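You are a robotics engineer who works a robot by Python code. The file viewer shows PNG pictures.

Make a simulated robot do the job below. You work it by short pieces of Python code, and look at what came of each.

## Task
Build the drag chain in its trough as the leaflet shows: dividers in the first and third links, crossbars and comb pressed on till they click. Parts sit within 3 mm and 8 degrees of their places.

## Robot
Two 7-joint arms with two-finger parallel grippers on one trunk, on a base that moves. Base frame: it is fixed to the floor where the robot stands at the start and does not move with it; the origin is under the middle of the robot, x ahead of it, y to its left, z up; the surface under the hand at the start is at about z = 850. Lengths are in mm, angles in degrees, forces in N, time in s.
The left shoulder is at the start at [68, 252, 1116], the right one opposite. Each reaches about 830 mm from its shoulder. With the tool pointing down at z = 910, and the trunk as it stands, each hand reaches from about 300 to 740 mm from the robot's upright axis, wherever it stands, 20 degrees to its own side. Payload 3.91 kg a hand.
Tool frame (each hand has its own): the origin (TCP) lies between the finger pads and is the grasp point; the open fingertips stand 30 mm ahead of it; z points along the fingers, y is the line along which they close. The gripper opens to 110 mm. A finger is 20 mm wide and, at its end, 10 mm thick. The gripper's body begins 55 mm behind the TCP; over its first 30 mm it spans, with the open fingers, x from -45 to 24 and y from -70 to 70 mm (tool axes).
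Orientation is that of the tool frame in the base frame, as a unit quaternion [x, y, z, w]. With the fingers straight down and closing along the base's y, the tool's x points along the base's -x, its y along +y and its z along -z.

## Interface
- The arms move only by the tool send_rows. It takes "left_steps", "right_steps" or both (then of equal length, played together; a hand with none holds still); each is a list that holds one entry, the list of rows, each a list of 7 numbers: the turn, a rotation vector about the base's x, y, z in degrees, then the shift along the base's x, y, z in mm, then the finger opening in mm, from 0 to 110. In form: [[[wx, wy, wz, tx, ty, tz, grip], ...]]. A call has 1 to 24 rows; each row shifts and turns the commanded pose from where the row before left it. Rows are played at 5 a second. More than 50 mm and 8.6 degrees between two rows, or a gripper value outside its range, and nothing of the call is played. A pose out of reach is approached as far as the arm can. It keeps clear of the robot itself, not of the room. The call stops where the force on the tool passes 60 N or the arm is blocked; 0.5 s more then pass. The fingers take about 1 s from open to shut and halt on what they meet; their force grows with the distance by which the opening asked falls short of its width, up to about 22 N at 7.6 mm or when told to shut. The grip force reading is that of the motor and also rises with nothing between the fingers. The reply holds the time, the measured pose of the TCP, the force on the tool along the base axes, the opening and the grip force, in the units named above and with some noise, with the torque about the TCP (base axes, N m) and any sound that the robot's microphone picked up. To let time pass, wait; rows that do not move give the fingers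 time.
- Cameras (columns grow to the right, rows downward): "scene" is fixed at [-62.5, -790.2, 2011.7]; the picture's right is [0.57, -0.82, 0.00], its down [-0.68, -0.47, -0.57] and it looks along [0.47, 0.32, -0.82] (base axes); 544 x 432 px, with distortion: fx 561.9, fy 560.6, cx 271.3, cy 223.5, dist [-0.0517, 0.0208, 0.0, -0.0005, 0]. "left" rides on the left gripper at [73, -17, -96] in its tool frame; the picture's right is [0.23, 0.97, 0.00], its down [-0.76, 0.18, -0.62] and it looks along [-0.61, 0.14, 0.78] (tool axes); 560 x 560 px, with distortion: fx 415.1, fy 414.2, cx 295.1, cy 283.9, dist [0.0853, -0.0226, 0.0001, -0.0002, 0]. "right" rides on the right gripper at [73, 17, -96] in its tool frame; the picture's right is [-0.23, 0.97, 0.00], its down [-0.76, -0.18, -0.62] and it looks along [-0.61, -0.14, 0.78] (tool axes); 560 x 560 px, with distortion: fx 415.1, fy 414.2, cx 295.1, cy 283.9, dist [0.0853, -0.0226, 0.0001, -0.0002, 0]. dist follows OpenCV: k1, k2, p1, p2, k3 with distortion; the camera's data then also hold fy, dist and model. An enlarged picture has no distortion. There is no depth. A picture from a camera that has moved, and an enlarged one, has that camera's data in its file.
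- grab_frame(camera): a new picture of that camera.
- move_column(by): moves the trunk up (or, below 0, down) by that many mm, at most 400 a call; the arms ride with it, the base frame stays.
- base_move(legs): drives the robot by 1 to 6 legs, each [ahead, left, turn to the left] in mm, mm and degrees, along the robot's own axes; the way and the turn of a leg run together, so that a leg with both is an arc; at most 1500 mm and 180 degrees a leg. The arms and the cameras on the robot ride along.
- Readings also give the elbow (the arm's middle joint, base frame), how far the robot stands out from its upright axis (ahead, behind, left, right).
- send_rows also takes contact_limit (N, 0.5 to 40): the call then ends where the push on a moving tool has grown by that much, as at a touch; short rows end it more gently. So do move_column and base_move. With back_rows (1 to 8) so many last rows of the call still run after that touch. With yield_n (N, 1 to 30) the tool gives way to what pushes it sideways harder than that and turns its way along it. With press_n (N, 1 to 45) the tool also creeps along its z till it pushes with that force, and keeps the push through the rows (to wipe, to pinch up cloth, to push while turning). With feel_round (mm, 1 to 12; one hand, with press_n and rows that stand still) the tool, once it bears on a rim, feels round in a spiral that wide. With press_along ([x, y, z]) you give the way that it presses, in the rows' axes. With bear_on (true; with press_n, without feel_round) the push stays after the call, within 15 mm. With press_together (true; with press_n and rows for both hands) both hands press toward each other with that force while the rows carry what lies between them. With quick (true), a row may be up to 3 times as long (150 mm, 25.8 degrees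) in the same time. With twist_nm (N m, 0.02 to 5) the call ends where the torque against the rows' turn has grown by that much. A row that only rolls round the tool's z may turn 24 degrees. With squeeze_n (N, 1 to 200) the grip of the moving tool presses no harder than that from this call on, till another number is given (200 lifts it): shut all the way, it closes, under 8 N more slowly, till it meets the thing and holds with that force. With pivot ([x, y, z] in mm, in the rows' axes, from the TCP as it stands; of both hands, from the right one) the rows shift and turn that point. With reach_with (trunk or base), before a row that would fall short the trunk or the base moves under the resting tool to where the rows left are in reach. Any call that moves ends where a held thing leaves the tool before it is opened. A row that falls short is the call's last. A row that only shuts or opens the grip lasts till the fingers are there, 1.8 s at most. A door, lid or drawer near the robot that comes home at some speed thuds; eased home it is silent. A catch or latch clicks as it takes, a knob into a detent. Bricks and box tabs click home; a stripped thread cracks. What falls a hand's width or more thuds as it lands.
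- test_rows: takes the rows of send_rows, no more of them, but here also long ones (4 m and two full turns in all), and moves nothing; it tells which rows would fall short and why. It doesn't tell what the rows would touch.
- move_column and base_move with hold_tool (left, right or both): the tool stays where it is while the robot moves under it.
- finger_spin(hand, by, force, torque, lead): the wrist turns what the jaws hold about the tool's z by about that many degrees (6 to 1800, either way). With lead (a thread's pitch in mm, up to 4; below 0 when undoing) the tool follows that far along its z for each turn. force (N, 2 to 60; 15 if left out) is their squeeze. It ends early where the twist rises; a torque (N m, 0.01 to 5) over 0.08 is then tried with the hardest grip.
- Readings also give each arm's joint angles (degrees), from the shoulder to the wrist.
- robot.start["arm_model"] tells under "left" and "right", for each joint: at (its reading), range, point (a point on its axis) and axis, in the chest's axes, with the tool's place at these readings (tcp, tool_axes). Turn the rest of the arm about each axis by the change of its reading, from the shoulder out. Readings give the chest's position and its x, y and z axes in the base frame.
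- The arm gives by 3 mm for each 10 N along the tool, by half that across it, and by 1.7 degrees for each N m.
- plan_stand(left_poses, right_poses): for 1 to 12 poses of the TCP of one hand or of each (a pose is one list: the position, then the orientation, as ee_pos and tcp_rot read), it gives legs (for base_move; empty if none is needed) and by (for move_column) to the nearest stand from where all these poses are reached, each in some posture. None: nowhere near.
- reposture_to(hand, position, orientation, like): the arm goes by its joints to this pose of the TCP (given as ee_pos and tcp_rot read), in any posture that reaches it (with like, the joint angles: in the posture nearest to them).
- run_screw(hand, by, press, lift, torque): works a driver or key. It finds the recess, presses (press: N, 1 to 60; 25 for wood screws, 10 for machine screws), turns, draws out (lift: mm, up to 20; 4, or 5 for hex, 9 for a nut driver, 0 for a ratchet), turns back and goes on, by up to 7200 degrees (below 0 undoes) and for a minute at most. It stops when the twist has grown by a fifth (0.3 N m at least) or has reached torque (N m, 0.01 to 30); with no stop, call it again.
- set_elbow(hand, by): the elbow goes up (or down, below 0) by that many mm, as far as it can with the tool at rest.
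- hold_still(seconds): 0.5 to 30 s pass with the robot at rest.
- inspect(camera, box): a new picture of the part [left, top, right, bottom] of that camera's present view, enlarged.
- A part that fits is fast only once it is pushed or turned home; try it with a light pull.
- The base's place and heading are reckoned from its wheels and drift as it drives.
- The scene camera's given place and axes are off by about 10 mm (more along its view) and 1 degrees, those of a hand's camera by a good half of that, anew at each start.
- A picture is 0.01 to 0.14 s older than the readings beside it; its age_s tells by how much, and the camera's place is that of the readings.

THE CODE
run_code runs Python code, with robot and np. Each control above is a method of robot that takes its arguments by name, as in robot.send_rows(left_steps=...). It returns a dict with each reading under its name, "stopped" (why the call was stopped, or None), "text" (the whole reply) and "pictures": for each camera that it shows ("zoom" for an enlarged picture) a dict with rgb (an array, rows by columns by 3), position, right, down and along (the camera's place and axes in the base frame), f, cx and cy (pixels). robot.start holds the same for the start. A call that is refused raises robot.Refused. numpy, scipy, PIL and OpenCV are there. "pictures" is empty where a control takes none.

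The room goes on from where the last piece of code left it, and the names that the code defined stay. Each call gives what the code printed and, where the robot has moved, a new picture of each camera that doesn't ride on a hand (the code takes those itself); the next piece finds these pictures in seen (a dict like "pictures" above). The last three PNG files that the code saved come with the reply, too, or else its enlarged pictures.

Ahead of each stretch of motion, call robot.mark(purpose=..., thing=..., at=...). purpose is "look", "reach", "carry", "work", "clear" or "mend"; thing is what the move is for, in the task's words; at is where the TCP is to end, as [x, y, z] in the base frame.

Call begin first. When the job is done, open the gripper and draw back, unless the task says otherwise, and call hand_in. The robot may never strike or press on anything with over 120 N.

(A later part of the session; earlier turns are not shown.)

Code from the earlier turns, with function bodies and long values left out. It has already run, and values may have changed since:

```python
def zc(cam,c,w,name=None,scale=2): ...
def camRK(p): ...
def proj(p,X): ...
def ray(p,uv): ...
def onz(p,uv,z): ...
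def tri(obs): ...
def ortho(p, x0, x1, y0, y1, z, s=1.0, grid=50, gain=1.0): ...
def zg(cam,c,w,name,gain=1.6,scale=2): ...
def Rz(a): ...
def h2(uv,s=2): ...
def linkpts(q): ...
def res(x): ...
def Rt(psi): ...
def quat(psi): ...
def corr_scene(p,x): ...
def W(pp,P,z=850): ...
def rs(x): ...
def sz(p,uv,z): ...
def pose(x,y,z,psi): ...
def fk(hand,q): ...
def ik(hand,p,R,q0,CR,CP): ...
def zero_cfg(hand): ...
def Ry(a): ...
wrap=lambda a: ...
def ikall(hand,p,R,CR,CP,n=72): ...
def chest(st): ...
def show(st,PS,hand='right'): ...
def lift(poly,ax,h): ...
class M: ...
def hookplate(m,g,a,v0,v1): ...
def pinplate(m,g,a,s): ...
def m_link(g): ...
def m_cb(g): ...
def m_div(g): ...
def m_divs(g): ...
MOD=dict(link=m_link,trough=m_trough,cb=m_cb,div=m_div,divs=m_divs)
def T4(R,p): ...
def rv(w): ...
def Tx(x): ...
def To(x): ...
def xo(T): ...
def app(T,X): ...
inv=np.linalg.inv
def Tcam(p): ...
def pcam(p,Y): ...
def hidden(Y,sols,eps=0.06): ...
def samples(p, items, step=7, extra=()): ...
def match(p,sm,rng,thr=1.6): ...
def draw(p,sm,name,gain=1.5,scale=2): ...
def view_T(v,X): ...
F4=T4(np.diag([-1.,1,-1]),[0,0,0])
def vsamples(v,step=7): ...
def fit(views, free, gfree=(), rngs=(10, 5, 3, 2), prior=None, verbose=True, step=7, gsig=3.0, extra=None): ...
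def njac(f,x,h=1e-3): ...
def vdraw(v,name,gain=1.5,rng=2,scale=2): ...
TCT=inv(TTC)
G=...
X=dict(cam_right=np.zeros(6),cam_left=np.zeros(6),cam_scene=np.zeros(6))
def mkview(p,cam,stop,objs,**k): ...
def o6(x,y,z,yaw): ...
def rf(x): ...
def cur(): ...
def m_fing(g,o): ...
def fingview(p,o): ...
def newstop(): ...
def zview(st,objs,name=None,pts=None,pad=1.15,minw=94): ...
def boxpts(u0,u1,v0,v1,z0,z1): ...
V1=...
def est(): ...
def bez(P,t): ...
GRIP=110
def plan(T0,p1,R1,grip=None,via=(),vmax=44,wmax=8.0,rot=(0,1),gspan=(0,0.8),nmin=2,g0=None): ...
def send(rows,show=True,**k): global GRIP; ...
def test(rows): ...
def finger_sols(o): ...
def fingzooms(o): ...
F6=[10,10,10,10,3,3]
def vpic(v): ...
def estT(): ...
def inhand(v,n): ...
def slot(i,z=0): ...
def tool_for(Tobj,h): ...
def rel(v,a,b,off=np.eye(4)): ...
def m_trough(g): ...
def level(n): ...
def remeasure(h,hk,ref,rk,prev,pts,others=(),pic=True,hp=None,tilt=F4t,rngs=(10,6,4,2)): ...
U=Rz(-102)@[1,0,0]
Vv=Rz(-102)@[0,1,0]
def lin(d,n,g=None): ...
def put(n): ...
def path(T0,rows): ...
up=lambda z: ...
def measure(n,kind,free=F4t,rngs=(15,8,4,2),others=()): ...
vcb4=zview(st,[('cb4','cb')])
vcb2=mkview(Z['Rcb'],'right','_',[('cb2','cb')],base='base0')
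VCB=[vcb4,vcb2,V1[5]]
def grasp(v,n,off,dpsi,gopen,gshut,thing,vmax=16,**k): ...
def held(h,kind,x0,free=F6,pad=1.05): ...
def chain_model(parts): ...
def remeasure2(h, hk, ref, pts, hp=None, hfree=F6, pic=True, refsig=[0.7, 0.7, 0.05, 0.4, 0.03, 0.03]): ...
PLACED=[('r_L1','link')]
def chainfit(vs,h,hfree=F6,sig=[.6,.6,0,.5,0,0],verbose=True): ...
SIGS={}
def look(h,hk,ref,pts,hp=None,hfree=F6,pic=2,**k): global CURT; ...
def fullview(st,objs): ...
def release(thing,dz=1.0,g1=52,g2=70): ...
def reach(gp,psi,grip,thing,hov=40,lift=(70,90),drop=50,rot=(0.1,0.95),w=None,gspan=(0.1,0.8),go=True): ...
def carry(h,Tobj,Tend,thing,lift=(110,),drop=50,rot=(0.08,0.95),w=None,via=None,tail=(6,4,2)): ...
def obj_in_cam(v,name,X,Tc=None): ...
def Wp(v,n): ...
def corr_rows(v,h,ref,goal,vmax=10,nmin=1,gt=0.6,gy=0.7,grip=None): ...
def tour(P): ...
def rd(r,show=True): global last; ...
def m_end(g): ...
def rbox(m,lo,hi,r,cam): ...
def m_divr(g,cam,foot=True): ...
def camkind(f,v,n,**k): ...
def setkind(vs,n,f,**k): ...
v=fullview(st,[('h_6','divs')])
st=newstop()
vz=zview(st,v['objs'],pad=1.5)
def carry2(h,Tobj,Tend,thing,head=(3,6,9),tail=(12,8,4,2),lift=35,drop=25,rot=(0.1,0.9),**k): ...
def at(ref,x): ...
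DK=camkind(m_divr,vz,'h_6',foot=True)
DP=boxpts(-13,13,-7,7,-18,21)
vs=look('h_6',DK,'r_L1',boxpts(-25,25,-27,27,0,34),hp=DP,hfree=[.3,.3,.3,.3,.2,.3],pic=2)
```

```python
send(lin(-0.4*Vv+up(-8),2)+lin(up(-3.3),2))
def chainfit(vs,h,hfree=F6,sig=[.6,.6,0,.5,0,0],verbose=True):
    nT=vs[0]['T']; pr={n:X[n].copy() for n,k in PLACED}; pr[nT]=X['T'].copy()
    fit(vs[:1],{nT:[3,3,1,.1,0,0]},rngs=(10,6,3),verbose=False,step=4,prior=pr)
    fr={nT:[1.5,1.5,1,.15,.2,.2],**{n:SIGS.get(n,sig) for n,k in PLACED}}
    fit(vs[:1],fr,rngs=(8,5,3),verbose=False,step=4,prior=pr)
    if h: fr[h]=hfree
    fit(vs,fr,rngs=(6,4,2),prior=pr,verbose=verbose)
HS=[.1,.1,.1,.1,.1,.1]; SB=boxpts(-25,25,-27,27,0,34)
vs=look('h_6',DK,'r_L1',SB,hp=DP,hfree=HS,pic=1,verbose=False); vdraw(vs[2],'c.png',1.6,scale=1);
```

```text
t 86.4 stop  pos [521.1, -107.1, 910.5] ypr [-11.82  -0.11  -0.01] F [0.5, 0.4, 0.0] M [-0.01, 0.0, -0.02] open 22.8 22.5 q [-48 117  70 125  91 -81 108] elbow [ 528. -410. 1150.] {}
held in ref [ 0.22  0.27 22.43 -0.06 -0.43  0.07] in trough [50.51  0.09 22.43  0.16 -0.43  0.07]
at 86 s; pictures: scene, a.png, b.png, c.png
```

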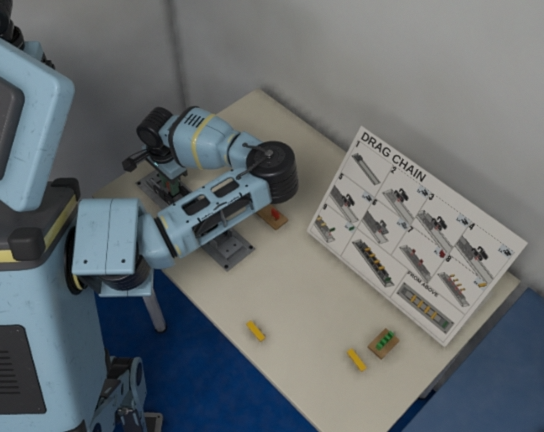

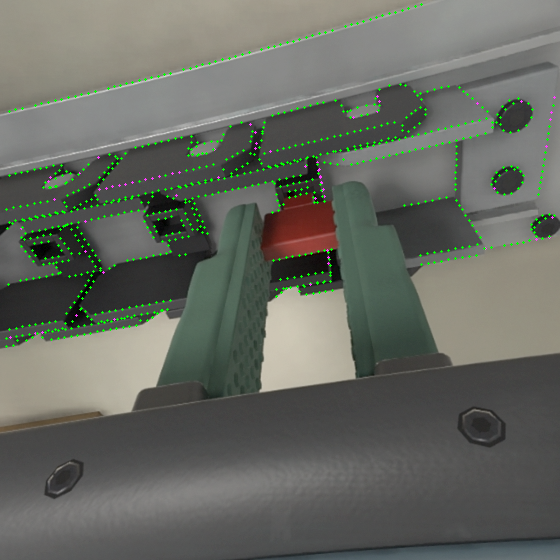

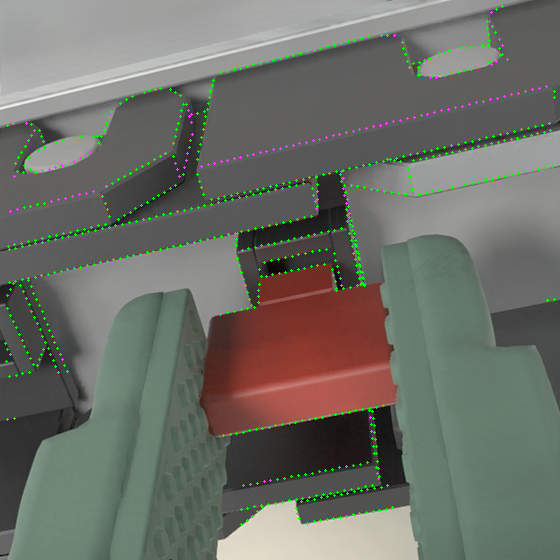

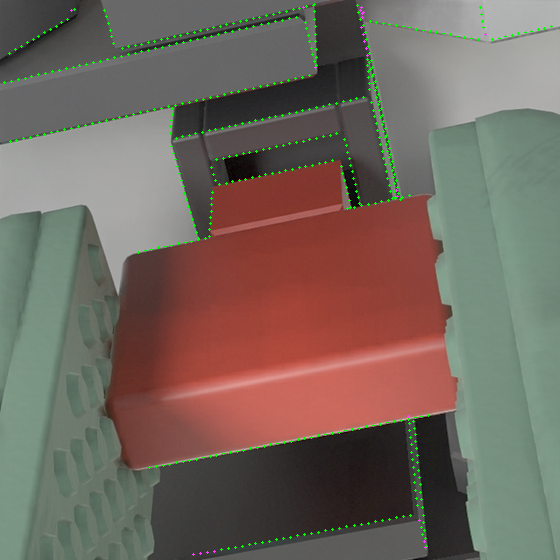

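```python
send(lin(-0.2*Vv-0.2*U+up(-1.5),1)+lin(up(-10),6),contact_limit=5)
vs=look('h_6',DK,'r_L1',SB,hp=DP,hfree=[.3,.1,.3,.2,.5,.2],pic=1,verbose=False); vdraw(vs[2],'c.png',1.6,scale=1); print(X['h_6'])
```

```text
t 88.0 stop  pos [521.0, -106.0, 900.9] ypr [-11.82  -0.11  -0.01] F [-0.4, -1.4, 3.0] M [-0.01, 0.01, -0.01] open 22.8 22.1 q [-47 117  68 125  90 -78 109] elbow [ 523. -410. 1151.] {}
held in ref [ 0.25 -0.23 12.4  -0.   -0.23  0.05] in trough [50.62 -0.44 12.4   0.14 -0.23  0.05]
[  0.15  -0.07 -34.89 -90.05  -0.03   0.01]
at 88 s; pictures: scene, a.png, b.png, c.png
```

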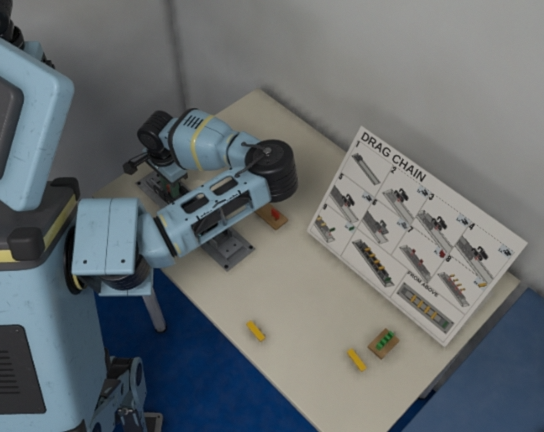

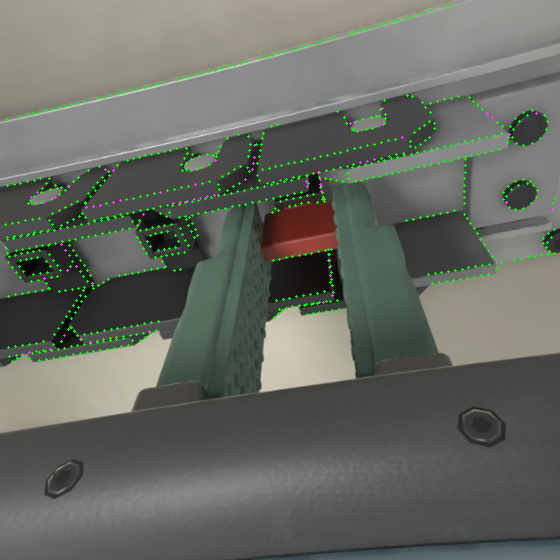

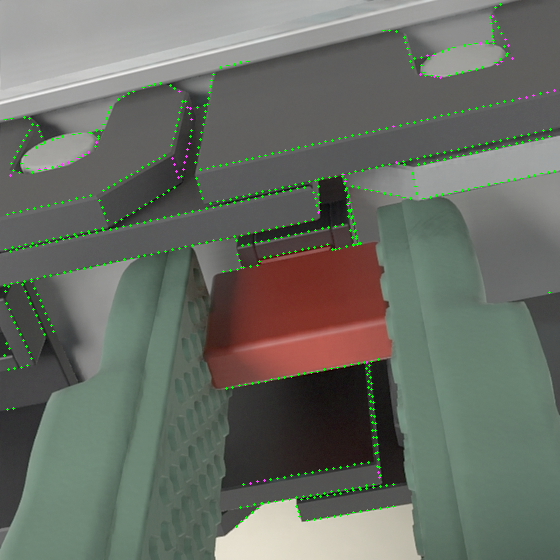

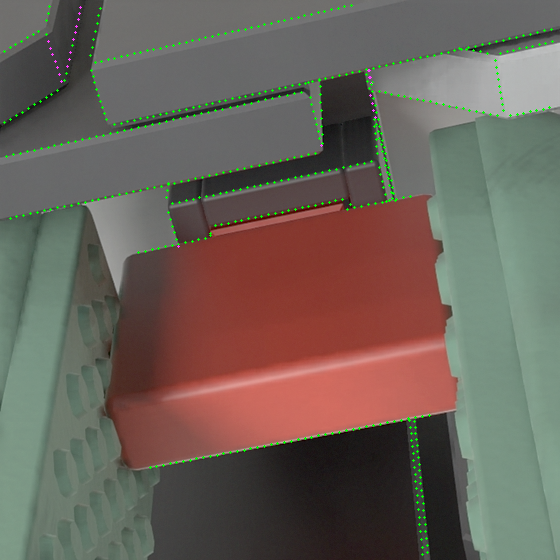

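```python
robot.mark(purpose="work",thing="first divider",at=(cur()[:3,3]+up(-0.5)).tolist())
send(lin(up(-2.6),2)+lin([0,0,0],1))
vs=look('h_6',DK,'r_L1',SB,hp=DP,hfree=[.3,.1,.3,.2,.5,.2],pic=1,verbose=False); print(X['h_6'])
```

```text
t 88.7 stop  pos [521.0, -106.0, 900.9] ypr [-11.82   0.11   0.01] F [-1.2, -0.6, 8.0] M [-0.07, 0.04, -0.03] open 22.8 22.3 q [-47 117  68 125  90 -78 109] elbow [ 523. -410. 1151.] {}
held in ref [ 0.21 -0.25 12.36 -0.02 -0.15  0.07] in trough [50.6  -0.47 12.36  0.14 -0.15  0.07]
[  0.15  -0.08 -34.88 -90.05  -0.02   0.02]
at 89 s; pictures: scene, a.png, b.png
```

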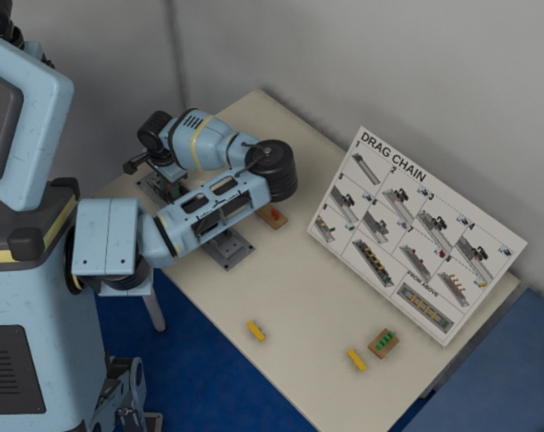

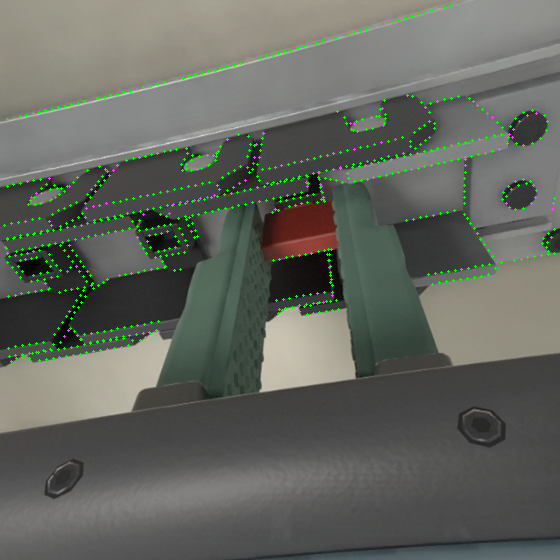

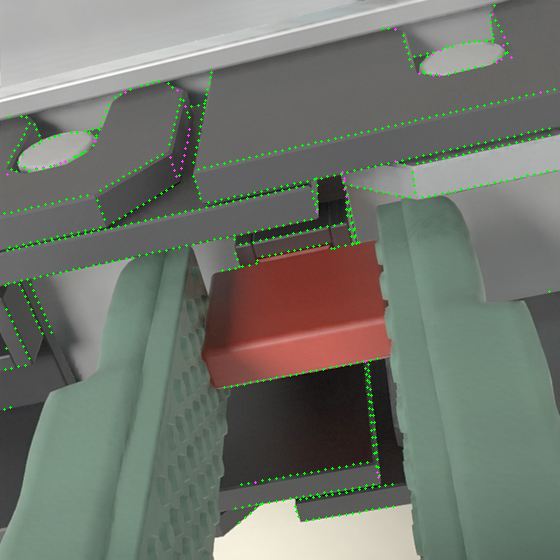

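```python
release("first divider",3.0,22,38)
X['d2']=o6(609.3,-364.5,866.3,-102)
reach(app(To(X['d2']),[0,0,35]),-12,42,"second divider",hov=24,lift=(70,80),drop=30)
```

```text
t 89.4 stop  pos [521.4, -107.2, 899.1] ypr [-11.82   0.     0.  ] F [0.4, 0.2, 0.0] M [0.02, -0.04, 0.01] open 37.7 0.0 q [-47 117  67 125  90 -78 109] elbow [ 523. -410. 1151.] {}
[[521, -107, 916, -12, 38], [525, -118, 947, -12, 38], [538, -157, 961, -12, 39], [553, -199, 962, -12, 40], [567, -240, 959, -12, 41], [581, -282, 954, -12, 41], [595, -322, 946, -12, 42], [605, -353, 936, -12, 42], [609, -364, 925, -12, 42]]
10 every row is in reach
t 91.8 stop  pos [609.9, -363.3, 925.3] ypr [-11.82   0.23   0.02] F [0.1, -0.2, -0.4] M [0.0, 0.0, 0.04] open 41.0 0.0 q [-36  77  69 114  86 -95  60] elbow [ 383. -572. 1088.] {}
goal [ 609.3 -364.5  925.3] -12 est [ 609.13 -364.23  925.8   -11.91    0.21   -0.21]
at 92 s; pictures: scene
```

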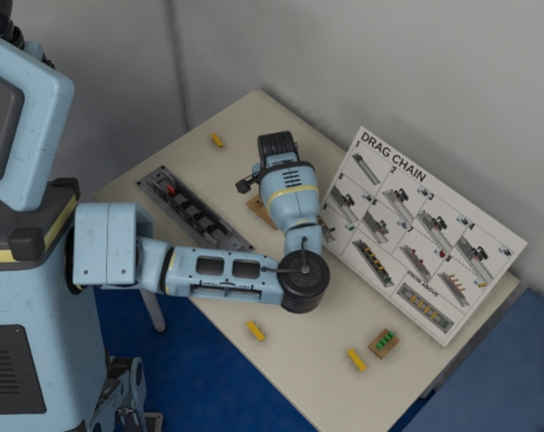

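```python
def measure_r(n,kind,f,free,pad=1.5,**k):
    st=newstop(); v=fullview(st,[(n,kind)]); setkind([v],n,f,**k)
    fit([v],{n:[5,5,.3,2,0,0]},rngs=(15,8,4),verbose=False,step=2.5)
    vz=zview(st,v['objs'],pad=pad); fit([vz],{n:free},rngs=(12,6,3,2),prior={n:level(n)})
    print('in hand frame',inhand(vz,n)); vdraw(v,'a.png',1.3,scale=1); vdraw(vz,'b.png',1.3,scale=1); return [v,vz]
vd=measure_r('d2','divs',m_divr,[5,5,2,1,.3,.3],foot=False)
```

```text
views [(131, 0.15)]
d2 [ 610.15 -365.74  866.96 -101.94    0.19    0.12] sd [0.13 0.06 0.3  0.18 0.16 0.2 ]
in hand frame [  1.1   -1.48 -58.84 -90.03  -0.02  -0.1 ]
at 92 s; pictures: a.png, b.png
```

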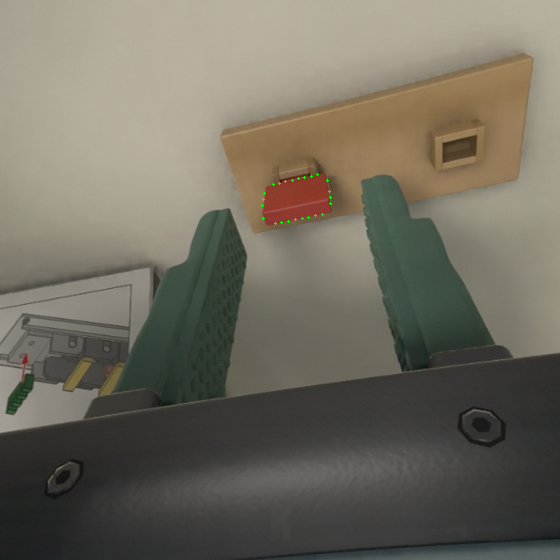

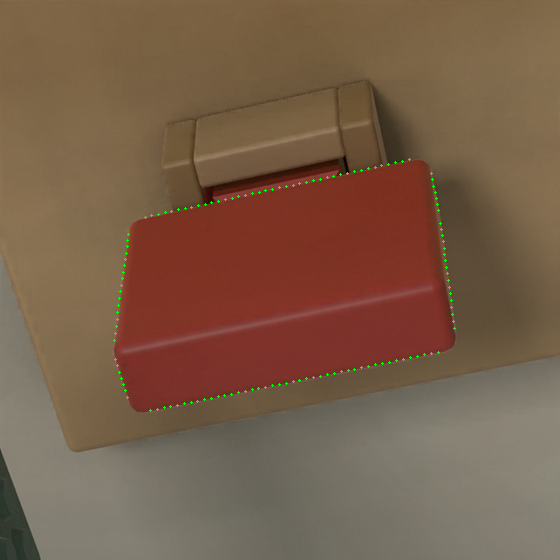

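```python
Tt=vd[0]['Tn']@TCT; gp=app(To(np.r_[X['d2'][:4],0,0]),[0,0,35])
robot.mark(purpose="reach",thing="second divider",at=gp.tolist())
send(plan(Tt,gp,[0,0,0],34,vmax=14,gspan=(0.3,1)))
st=newstop(); X['h_7']=np.array([0,0,-35,-90,0,0.]); v=fullview(st,[('h_7','divs')]); setkind([v],'h_7',m_divr,foot=False); vz=zview(st,v['objs'],pad=1.5)
fit([vz],{'h_7':[3,3,3,.3,.3,.3]},rngs=(25,12,6,3)); vdraw(vz,'a.png',1.3,scale=1)
dy=X['h_7'][1]+0.1; assert abs(dy)<2 and abs(X['h_7'][0])<2.5
send(lin(-dy*U,1,27)+lin([0,0,0],1,12)); X['h_7'][1]=-0.1
st=newstop(); vz=zview(st,v['objs'],pad=1.5); fit([vz],{'h_7':[1,0,.3,.3,.3,.3]},rngs=(15,8,4,2)); vdraw(vz,'b.png',1.3,scale=1)
assert 22<last['right_opening']<25
carry2('h_7',at('r_L3',[0,0,28,0,0,0]),at('r_L3',[0,0,12.4,0,0,0]),"second divider",lift=55,tail=(14,10,5,2))
```

```text
t 92.6 stop  pos [610.3, -364.9, 901.0] ypr [-12.06   0.24  -0.09] F [-0.4, -0.5, 0.5] M [0.0, 0.02, -0.02] open 34.0 0.0 q [-37  77  66 114  85 -91  60] elbow [ 380. -574. 1084.] {}
views [(135, 0.15)]
h_7 [ -1.23   0.03 -35.2  -89.85  -0.    -0.12] sd [0.12 0.05 0.23 0.16 0.16 0.18]
t 93.8 stop  pos [609.5, -366.1, 901.2] ypr [-12.06   0.25  -0.2 ] F [-0.3, -0.2, -0.3] M [-0.01, -0.03, 0.01] open 22.7 21.5 q [-37  77  66 114  85 -91  60] elbow [ 382. -576. 1087.] {}
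views [(80, 0.24)]
h_7 [ -0.67  -0.1  -35.2  -90.25   0.05   0.12] sd [0.14 0.27 0.2  0.17 0.27]
[[610, -366, 905, -12, 12], [610, -366, 911, -12, 12], [610, -366, 920, -12, 12], [607, -362, 934, -12, 12], [593, -340, 951, -12, 12], [571, -308, 961, -12, 12], [548, -274, 965, -12, 12], [525, -240, 963, -12, 12], [508, -214, 957, -12, 12], [501, -205, 948, -12, 12], [501, -205, 934, -12, 12], [501, -205, 924, -12, 12], [501, -205, 919, -12, 12], [501, -205, 917, -12, 12]]
15 every row is in reach
t 96.9 stop  pos [501.5, -203.8, 916.1] ypr [-11.71  -0.25   0.2 ] F [-0.6, 0.5, 0.0] M [-0.01, 0.0, 0.03] open 22.7 21.7 q [-39  96  64 137  90 -86 100] elbow [ 465. -510. 1127.] {}
goal [ 501.46 -204.71  917.    -11.9    -0.12    0.05] est [ 502.59 -205.15  916.98  -11.91   -0.25    0.15]
at 97 s; pictures: scene, a.png, b.png
```

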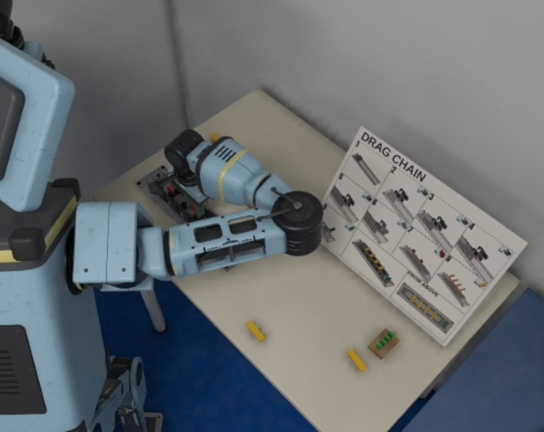

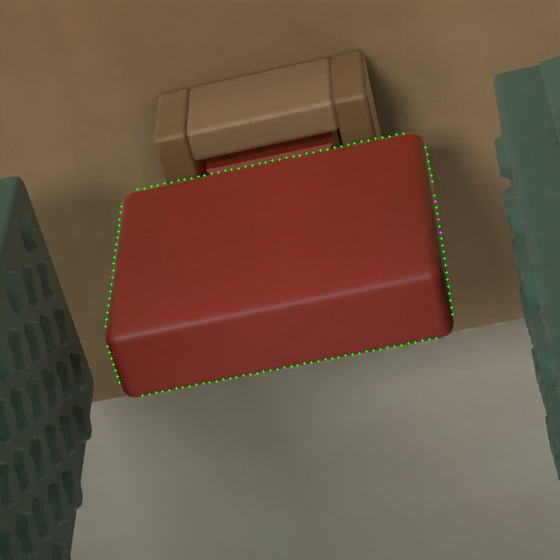

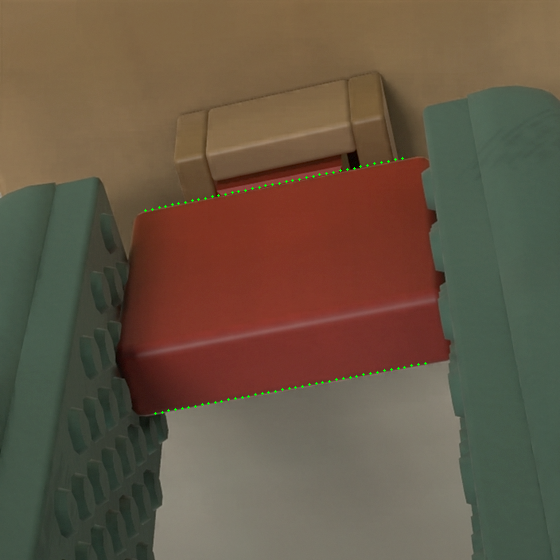

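```python
vs=look('h_7',DK,'r_L3',SB,hp=DP,hfree=[.3,.3,.3,.3,.2,.3],pic=1); vdraw(vs[2],'c.png',1.6,scale=1);
```

```text
views [(925, 0.33), (723, 0.36), (497, 0.28)]
Ts43 [ 533.59  -57.53  853.76 -102.08    0.32   -0.09] sd [0.24 0.26 0.16 0.08 0.06 0.05]
r_L1 [50.3  -0.18  0.   -0.01  0.    0.  ] sd [0.34 0.26 0.37]
r_L2 [100.64   0.16   0.     0.13   0.     0.  ] sd [0.27 0.13 0.12]
r_L3 [150.52   0.38   0.    -0.13   0.     0.  ] sd [0.26 0.09 0.09]
r_L4 [200.63  -0.27   0.    -0.2    0.     0.  ] sd [0.26 0.1  0.11]
r_E [251.06  -0.66   0.    -0.11   0.     0.  ] sd [0.28 0.17 0.23]
h_7 [ -0.63   0.11 -35.09 -90.3   -0.11   0.2 ] sd [0.12 0.05 0.22 0.18 0.12 0.25]
held in ref [ 0.4  -0.37 27.89 -0.01 -0.57  0.05] in trough [150.92   0.    27.89  -0.13  -0.57   0.05]
at 97 s; pictures: a.png, b.png, c.png
```

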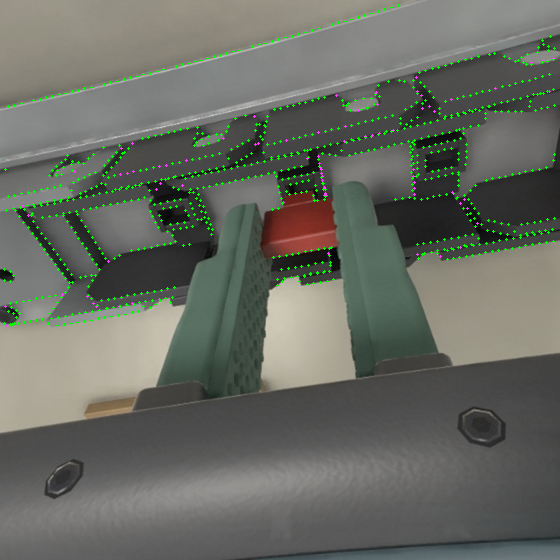

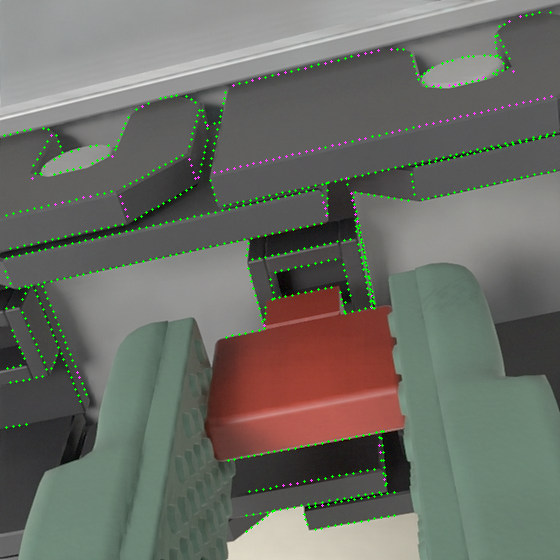

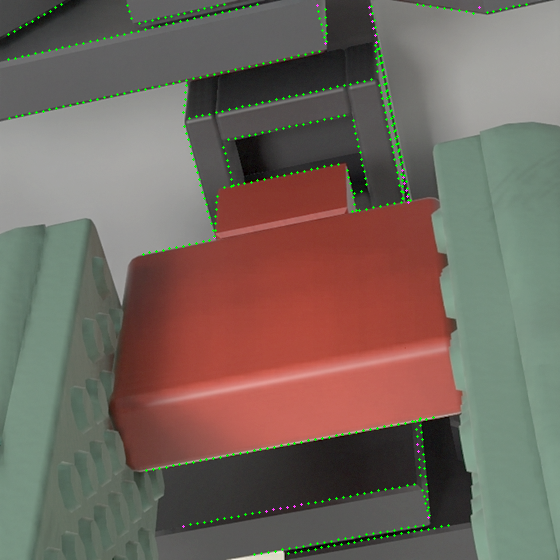

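```python
send(lin(0.45*Vv-0.4*U+up(-5),2)+lin(up(-12),6),contact_limit=5)
vs=look('h_7',DK,'r_L3',SB,hp=DP,hfree=[.3,.1,.3,.2,.5,.2],pic=1,verbose=False); vdraw(vs[2],'c.png',1.6,scale=1); print(X['h_7'])
```

```text
t 98.8 stop  pos [502.1, -204.0, 900.9] ypr [-11.71  -0.25   0.2 ] F [0.2, -0.2, 2.6] M [-0.04, 0.0, -0.01] open 22.7 22.2 q [-40  97  62 136  87 -84 100] elbow [ 467. -509. 1126.] {}
held in ref [-0.39 -0.11 12.97 -0.02 -0.48 -0.02] in trough [150.31   0.29  12.97  -0.14  -0.48  -0.02]
[ -0.58   0.12 -35.1  -90.34   0.04   0.23]
at 99 s; pictures: scene, a.png, b.png, c.png
```

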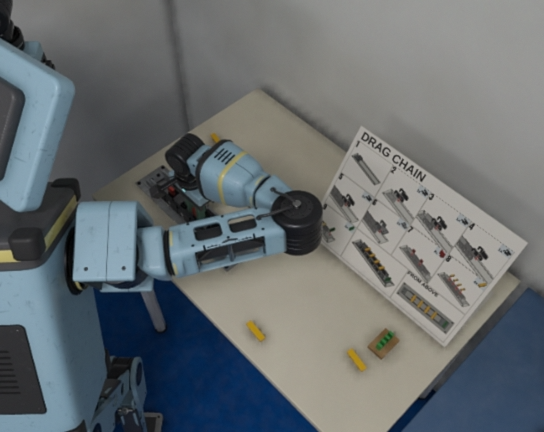

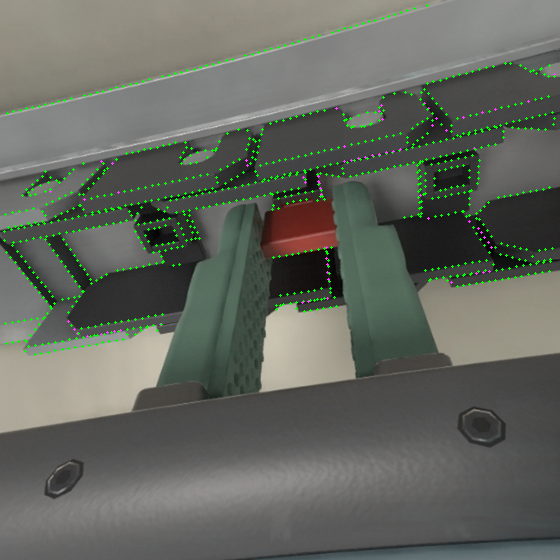

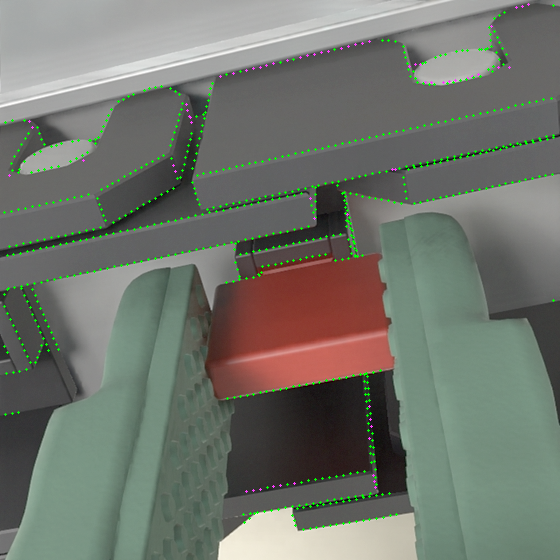

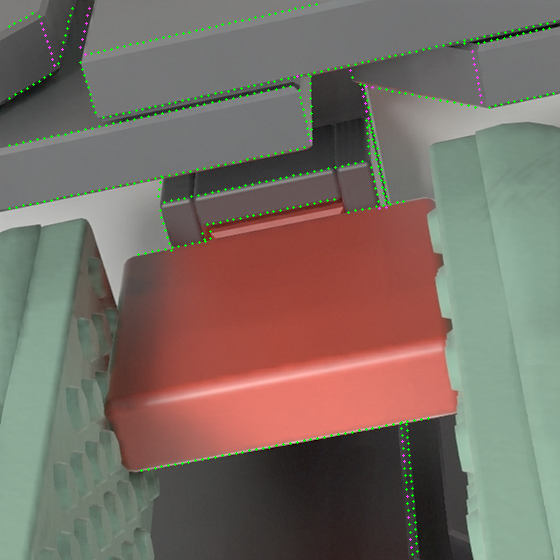

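```python
robot.mark(purpose="work",thing="second divider",at=(cur()[:3,3]+up(-0.5)).tolist())
send(lin(up(-2.6),2)+lin([0,0,0],1))
vs=look('h_7',DK,'r_L3',SB,hp=DP,hfree=[.3,.1,.3,.2,.5,.2],pic=1,verbose=False)
def m_cbr(g,cam,legs=True):
    m=M(); rbox(m,(-g['cw'],-g['cl'],0),(g['cw'],g['cl'],g['ct']),g['cr'],cam)
    for s in (-1,1):
        m.prism([(s*g['lv0'],1),(s*g['lv0'],-g['lh']),(s*(g['lv1']-1.4),-g['lh']),(s*g['lv1'],-g['lh']+2.5),(s*g['lv1'],1)],0,-g['lu'],g['lu'],edges=legs)
    return m.done()
G.update(cw=7,cl=26.5,ct=6,cr=0.9,lu=6,lh=7,lv0=13.7,lv1=17.7)
for v,n in zip(VCB,['cb4','cb2','cb1']):
    c=view_T(v,X)[:3,3]; X[n][:3]=X[n][:3]+(c-X[n][:3])*(1.5/(c[2]-856)); setkind([v],n,m_cbr)
fr={k:[10,10,3,10,.2,.2] for k in ('cb1','cb2','cb4')}
fit(VCB,fr,rngs=(12,8,5,3))
fit(VCB,fr,'cw ct lu lh lv0 lv1'.split(),rngs=(8,6,4,2),gsig=1)
vdraw(vcb4,'a.png',1.2,scale=1);vdraw(vcb2,'b.png',1.2,scale=1);vdraw(V1[5],'c.png',1.2,scale=1);
```

```text
t 99.5 stop  pos [502.0, -203.9, 900.8] ypr [-11.71  -0.24   0.09] F [0.0, -2.1, 11.5] M [-0.1, 0.01, 0.04] open 22.7 21.7 q [-40  97  62 136  87 -84 100] elbow [ 467. -509. 1126.] {}
held in ref [-0.46 -0.19 12.96 -0.07 -0.36 -0.03] in trough [150.45   0.13  12.96  -0.05  -0.36  -0.03]
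views [(166, 1.48), (127, 0.21), (88, 0.63)]
cb1 [735.13 -86.65 858.31 -24.68  -0.03  -0.02] sd [1.83 0.69 1.9  0.42 0.2  0.2 ]
cb2 [ 336.6  -496.71  860.29  -17.15    0.01    0.  ] sd [0.3  0.77 1.24 0.15 0.2  0.2 ]
cb4 [ 842.33 -442.07  858.51  -72.83    0.06   -0.1 ] sd [0.07 0.39 0.35 0.27 0.2  0.2 ]
views [(182, 0.17), (136, 0.14), (92, 0.15)]
cb1 [736.36 -86.4  856.25 -24.45  -0.05  -0.02] sd [1.95 0.79 2.   0.34 0.2  0.2 ]
cb2 [ 337.43 -498.41  856.55  -17.14    0.03    0.01] sd [0.52 1.37 2.12 0.15 0.2  0.2 ]
cb4 [ 842.53 -443.43  856.68  -73.98    0.06   -0.14] sd [0.07 0.38 0.4  0.24 0.19 0.2 ]
{'cw': (6.88, 0.08), 'ct': (7.09, 0.18), 'lu': (6.32, 0.19), 'lh': (6.58, 0.3), 'lv0': (13.69, 0.07), 'lv1': (17.87, 0.09)}
at 100 s; pictures: scene, a.png, b.png, c.png
```

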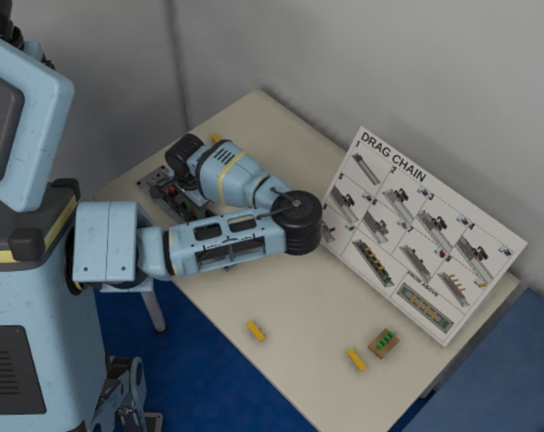

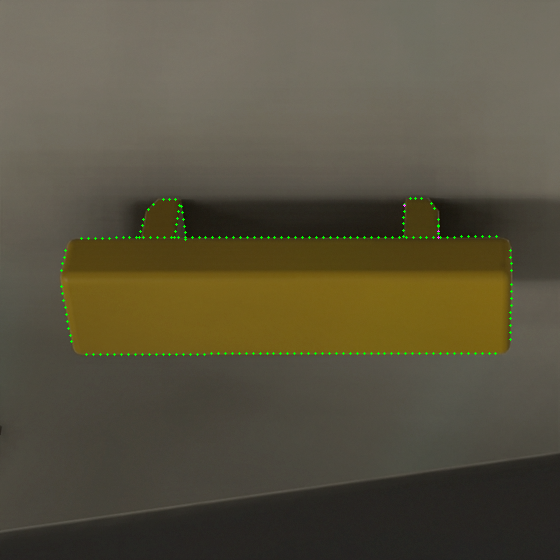

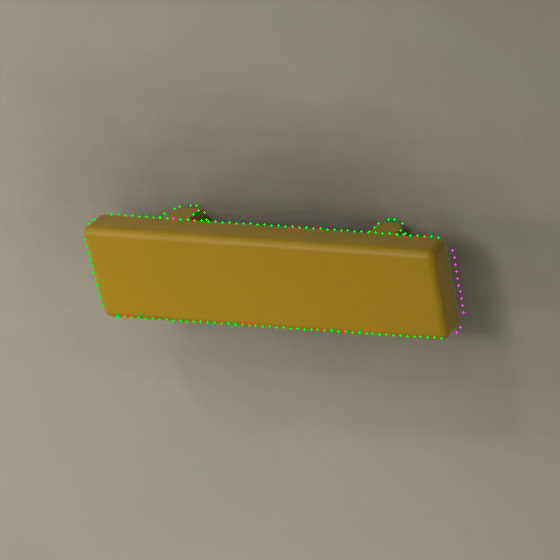

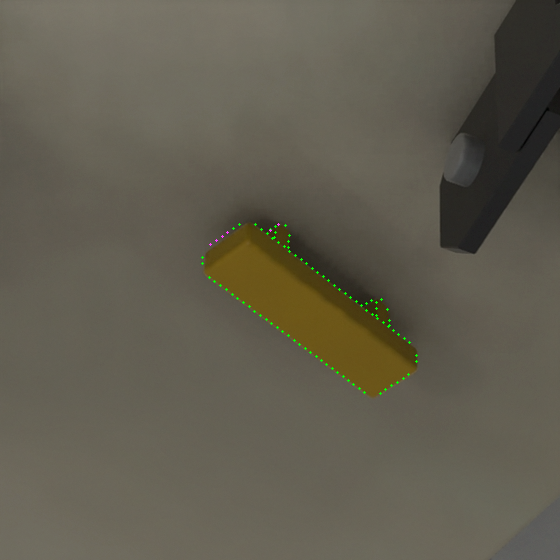

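```python
release("second divider",3.4,22,36)
for n,l in (('r_D1','r_L1'),('r_D2','r_L3')): X[n]=X[l]+[0,0,12.6,0,0,0]
def m_blind(f):
    def g(G_):
        m=f(G_); m.seg=m.seg[:1]*0; return m
    return g
MOD['divb']=m_blind(m_divs); PLACED+=[('r_D1','divb'),('r_D2','divb')]; SIGS.update(r_D1=[0]*6,r_D2=[0]*6)
G.update(cl=26.1,cw=7,ct=7)
X['cb1']=o6(735,-86.7,856.7,-24.45)
reach(app(To(X['cb1']),[0,0,31]),65.55,36,"first crossbar",hov=28,lift=(65,75),drop=25,rot=(0.15,0.95))
```

```text
t 100.3 stop  pos [502.0, -203.8, 900.4] ypr [-11.71  -0.24   0.09] F [0.6, -0.2, -0.3] M [-0.01, -0.01, -0.03] open 36.1 0.0 q [-40  97  62 136  87 -84 101] elbow [ 466. -508. 1124.] {}
[[502, -204, 918, -12, 36], [513, -198, 946, -11, 36], [534, -188, 955, -3, 36], [556, -177, 957, 5, 36], [578, -166, 956, 12, 36], [600, -155, 954, 20, 36], [622, -144, 952, 28, 36], [644, -133, 948, 36, 36], [665, -122, 943, 44, 36], [687, -111, 938, 51, 36], [708, -100, 932, 59, 36], [724, -92, 925, 65, 36], [735, -87, 916, 66, 36]]
14 every row is in reach
t 103.4 stop  pos [735.5, -86.4, 915.8] ypr [65.19  0.38  0.17] F [-0.1, 0.2, 1.0] M [-0.05, 0.0, 0.0] open 36.1 0.2 q [-51 132  70  72 101 -81  -8] elbow [ 550. -332. 1152.] {}
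goal [735.  -86.7 915.7] 65.55 est [735.92 -86.15 914.22  65.32   0.33   0.14]
at 103 s; pictures: scene
```

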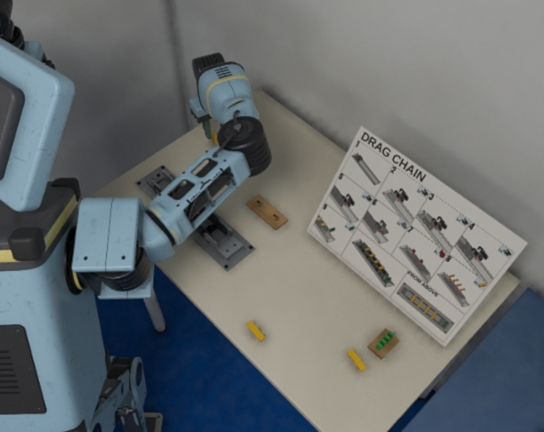

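```python
vc=measure_r('cb1','cb',m_cbr,[5,5,1,2,.2,.2],pad=1.15)
X['cb1a']=o6(736.36,-86.4,856.25,-24.45); vca=dict(V1[5],objs=[('cb1a',V1[5]['objs'][0][1])])
fr={k:[10,10,1,10,.2,.2] for k in ('cb1','cb1a','cb2','cb4')}
fit([vc[1],vcb4,vcb2,vca],fr,'cl cw ct lu lh lv0 lv1'.split(),rngs=(8,6,4,2),gsig=.5,prior={k:np.r_[X[k][:2],857,X[k][3],0,0] for k in fr})
print(inhand(vc[1],'cb1')); vdraw(vc[1],'b.png',1.3);
```

```text
views [(157, 0.16)]
cb1 [734.74 -87.54 856.49 -24.32  -0.08   0.07] sd [0.07 0.1  0.26 0.08 0.19 0.18]
in hand frame [ -1.62   0.16 -57.75 -89.64   0.06  -0.27]
views [(149, 0.12), (183, 0.17), (136, 0.29), (93, 0.13)]
cb1 [734.72 -87.58 856.84 -24.32  -0.06   0.04] sd [0.12 0.17 0.44 0.08 0.2  0.2 ]
cb1a [736.02 -86.28 857.   -24.44   0.02   0.  ] sd [0.85 0.33 0.9  0.34 0.19 0.2 ]
cb2 [ 337.43 -499.2   856.21  -17.16    0.     -0.01] sd [0.22 0.5  0.86 0.16 0.19 0.2 ]
cb4 [ 842.14 -441.32  858.89  -74.06   -0.01   -0.02] sd [0.09 0.5  0.47 0.24 0.19 0.2 ]
{'cl': (26.14, 0.07), 'cw': (7.02, 0.03), 'ct': (6.63, 0.08), 'lu': (6.03, 0.16), 'lh': (6.88, 0.23), 'lv0': (13.54, 0.08), 'lv1': (17.7, 0.09)}
[ -1.66   0.16 -57.39 -89.64   0.08  -0.29]
at 103 s; pictures: a.png, b.png
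```

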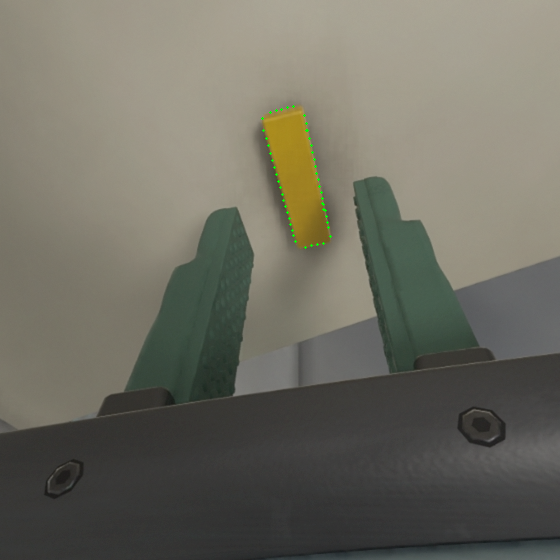

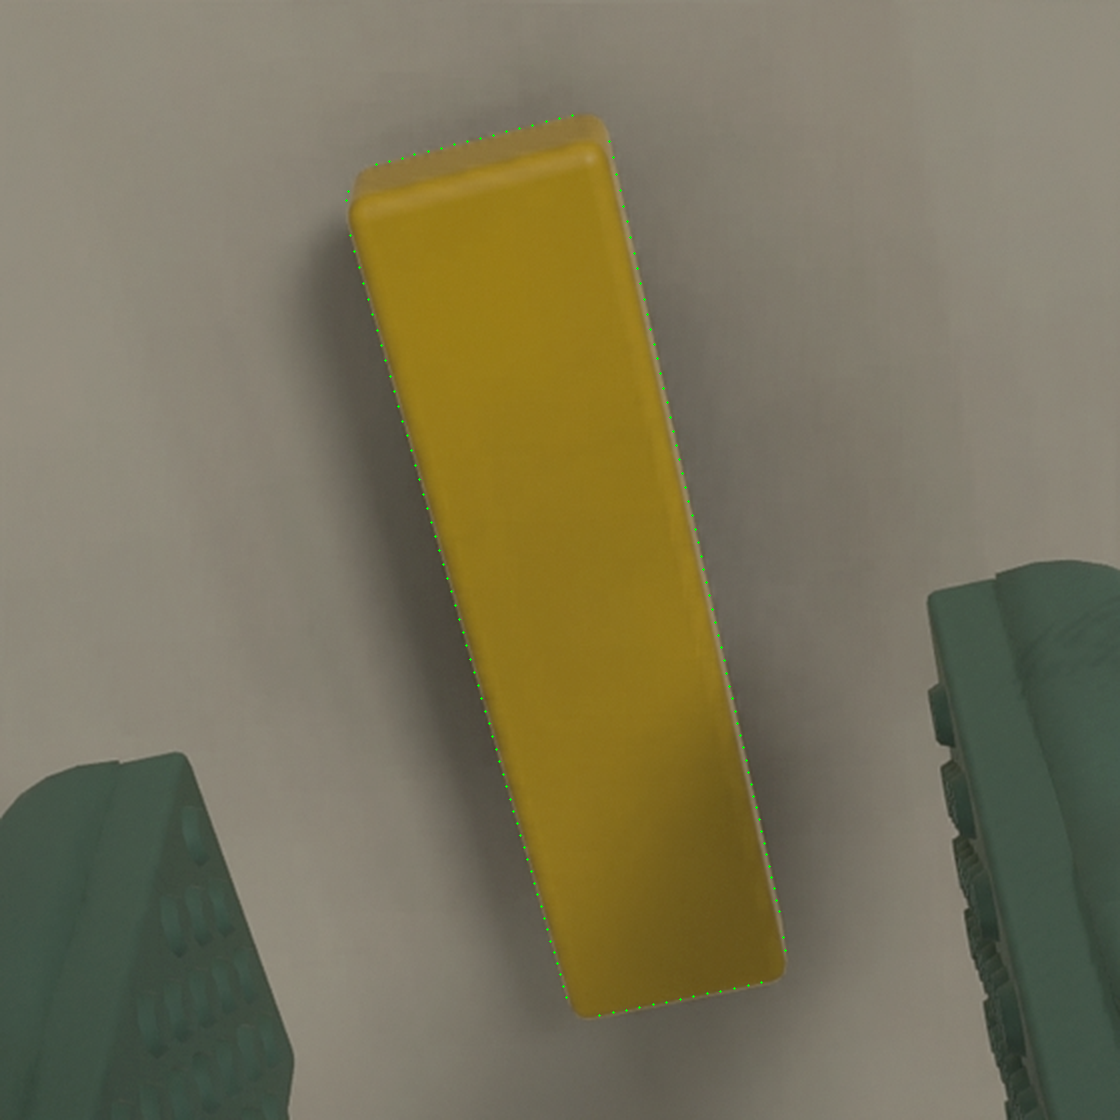

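```python
def grasp_cb(vc,n,h,thing,dpsi=90):
    Tt=vc[0]['Tn']@TCT; gp=app(To(np.r_[X[n][:4],0,0]),[0,0,31.4])
    robot.mark(purpose="reach",thing=thing,at=gp.tolist())
    send(plan(Tt,gp,[0,0,wrap(X[n][3]+dpsi-xo(Tt@F4)[3])],26,vmax=14,gspan=(0.3,1)))
    st=newstop(); X[h]=np.array([0,0,-31.4,-90,0,0.]); v=fullview(st,[(h,'cb')]); setkind([v],h,m_cbr)
    e=xo(inv(estT()@F4)@To(np.r_[X[n][:3],X[n][3]+dpsi-90,0,0])); X[h][3:]=e[3:]; pr={h:X[h].copy()}
    fit([v],{h:[3,3,1,.5,0,0]},rngs=(10,6,3),step=3,verbose=False)
    vz=zview(st,v['objs'],pad=1.15); fit([vz],{h:[3,3,3,.5,.15,.15]},rngs=(10,6,3,2),prior=pr)
    d=X[h][:3]-[0,-0.1,-30.9]; assert np.abs(d).max()<3
    d=(est()@F4)[:3,:3]@(d*[0.5,0.5,1])
    send(lin(d,1,19)+lin([0,0,0],1,0))
    st=newstop(); X[h][:3]=[X[h][0]/2,-0.1,-30.9]; X[h][3]=-90
    v=fullview(st,v['objs']); fit([v],{h:[3,1,.5,.5,0,0]},rngs=(8,4),step=3,verbose=False)
    vz=zview(st,v['objs'],pad=1.15); fit([vz],{h:[2,1,1,.5,.2,.2]},rngs=(8,4,2)); vdraw(vz,'a.png',1.3,scale=1)
    return vz
vz=grasp_cb(vc,'cb1','h_8',"first crossbar"); CK=vz['objs'][0][1]
```

```text
t 104.8 stop  pos [733.2, -87.4, 889.7] ypr [65.76  0.19  0.29] F [0.6, 0.2, 0.0] M [-0.01, 0.01, 0.02] open 25.5 0.1 q [-53 132  69  72 100 -78  -8] elbow [ 551. -327. 1141.] {}
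views [(148, 0.11)]
h_8 [  0.01  -0.21 -32.71 -90.03   0.21  -0.23] sd [0.13 0.03 0.22 0.09 0.14 0.15]
t 105.5 stop  pos [733.9, -86.7, 888.1] ypr [65.76  0.19  0.29] F [1.2, -0.2, 3.2] M [0.01, 0.04, 0.01] open 12.7 21.8 q [-53 132  69  72 100 -78  -8] elbow [ 551. -327. 1141.] {}
views [(67, 0.14)]
h_8 [ -0.03   0.04 -31.69 -89.84   0.18  -0.22] sd [0.13 0.06 0.26 0.13 0.18 0.2 ]
at 106 s; pictures: scene, a.png
```

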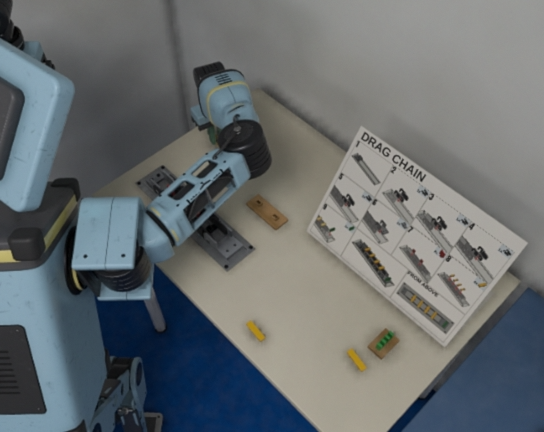

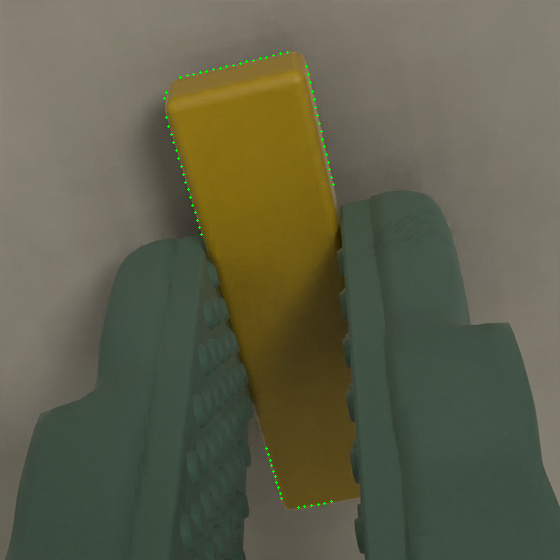

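```python
carry2('h_8',at('r_L1',[0,0,46,0,0,0]),at('r_L1',[0,0,34,0,0,0]),"first crossbar",head=(),lift=80,drop=20,tail=(6,4,2),rot=(0.08,0.95))
```

```text
[[731, -87, 904, 66, 0], [721, -88, 919, 61, 0], [705, -89, 931, 53, 0], [687, -91, 940, 46, 0], [668, -93, 946, 38, 0], [648, -95, 950, 31, 0], [628, -97, 953, 24, 0], [608, -98, 955, 16, 0], [588, -100, 956, 9, 0], [568, -102, 956, 1, 0], [548, -104, 954, -6, 0], [532, -106, 951, -12, 0], [521, -107, 943, -12, 0], [521, -107, 937, -12, 0], [521, -107, 933, -12, 0], [521, -107, 931, -12, 0]]
17 every row is in reach
t 109.1 stop  pos [521.1, -108.4, 929.6] ypr [-12.4    0.11   0.01] F [-0.8, -0.4, -0.1] M [0.0, 0.01, -0.01] open 12.7 21.9 q [-38 117  64 126  95 -79 108] elbow [ 518. -412. 1172.] {}
goal [ 521.24 -106.69  931.49  -12.43    0.22    0.18] est [ 520.56 -109.16  932.22  -12.54    0.03   -0.18]
at 109 s; pictures: scene
```

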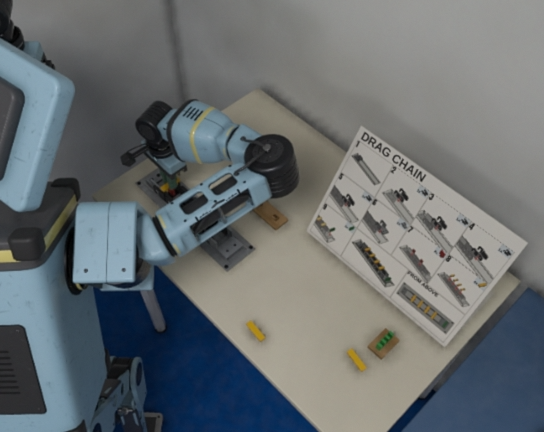

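```python
CH=[.5,.3,.5,.3,.3,.2]
vs=look('h_8',CK,'r_L1',SB,hfree=CH,pic=2)
```

```text
views [(783, 0.29), (654, 0.34), (378, 0.28)]
Ts49 [ 531.57  -57.86  855.18 -102.09    0.34    0.04] sd [0.07 0.08 0.14 0.05 0.05 0.07]
r_L1 [50.11 -0.22  0.    0.14  0.    0.  ] sd [0.08 0.03 0.07]
r_L2 [100.54   0.11   0.     0.24   0.     0.  ] sd [0.11 0.08 0.1 ]
r_L3 [150.64   0.32   0.    -0.09   0.     0.  ] sd [0.26 0.15 0.23]
r_L4 [201.04  -0.13   0.    -0.09   0.     0.  ] sd [0.42 0.3  0.42]
r_E [251.75  -0.44   0.     0.06   0.     0.  ] sd [0.6 0.6 0.5]
r_D1 [50.48 -0.29 12.6  -0.19  0.    0.  ] sd []
r_D2 [150.91   0.32  12.6    0.02   0.     0.  ] sd []
h_8 [ -0.11   0.03 -31.52 -89.95   0.23  -0.21] sd [0.1  0.04 0.2  0.08 0.22 0.19]
held in ref [ 2.28  0.47 45.55 -0.55  0.06 -0.22] in trough [52.39  0.25 45.55 -0.41  0.06 -0.22]
at 109 s; pictures: a.png, b.png
```

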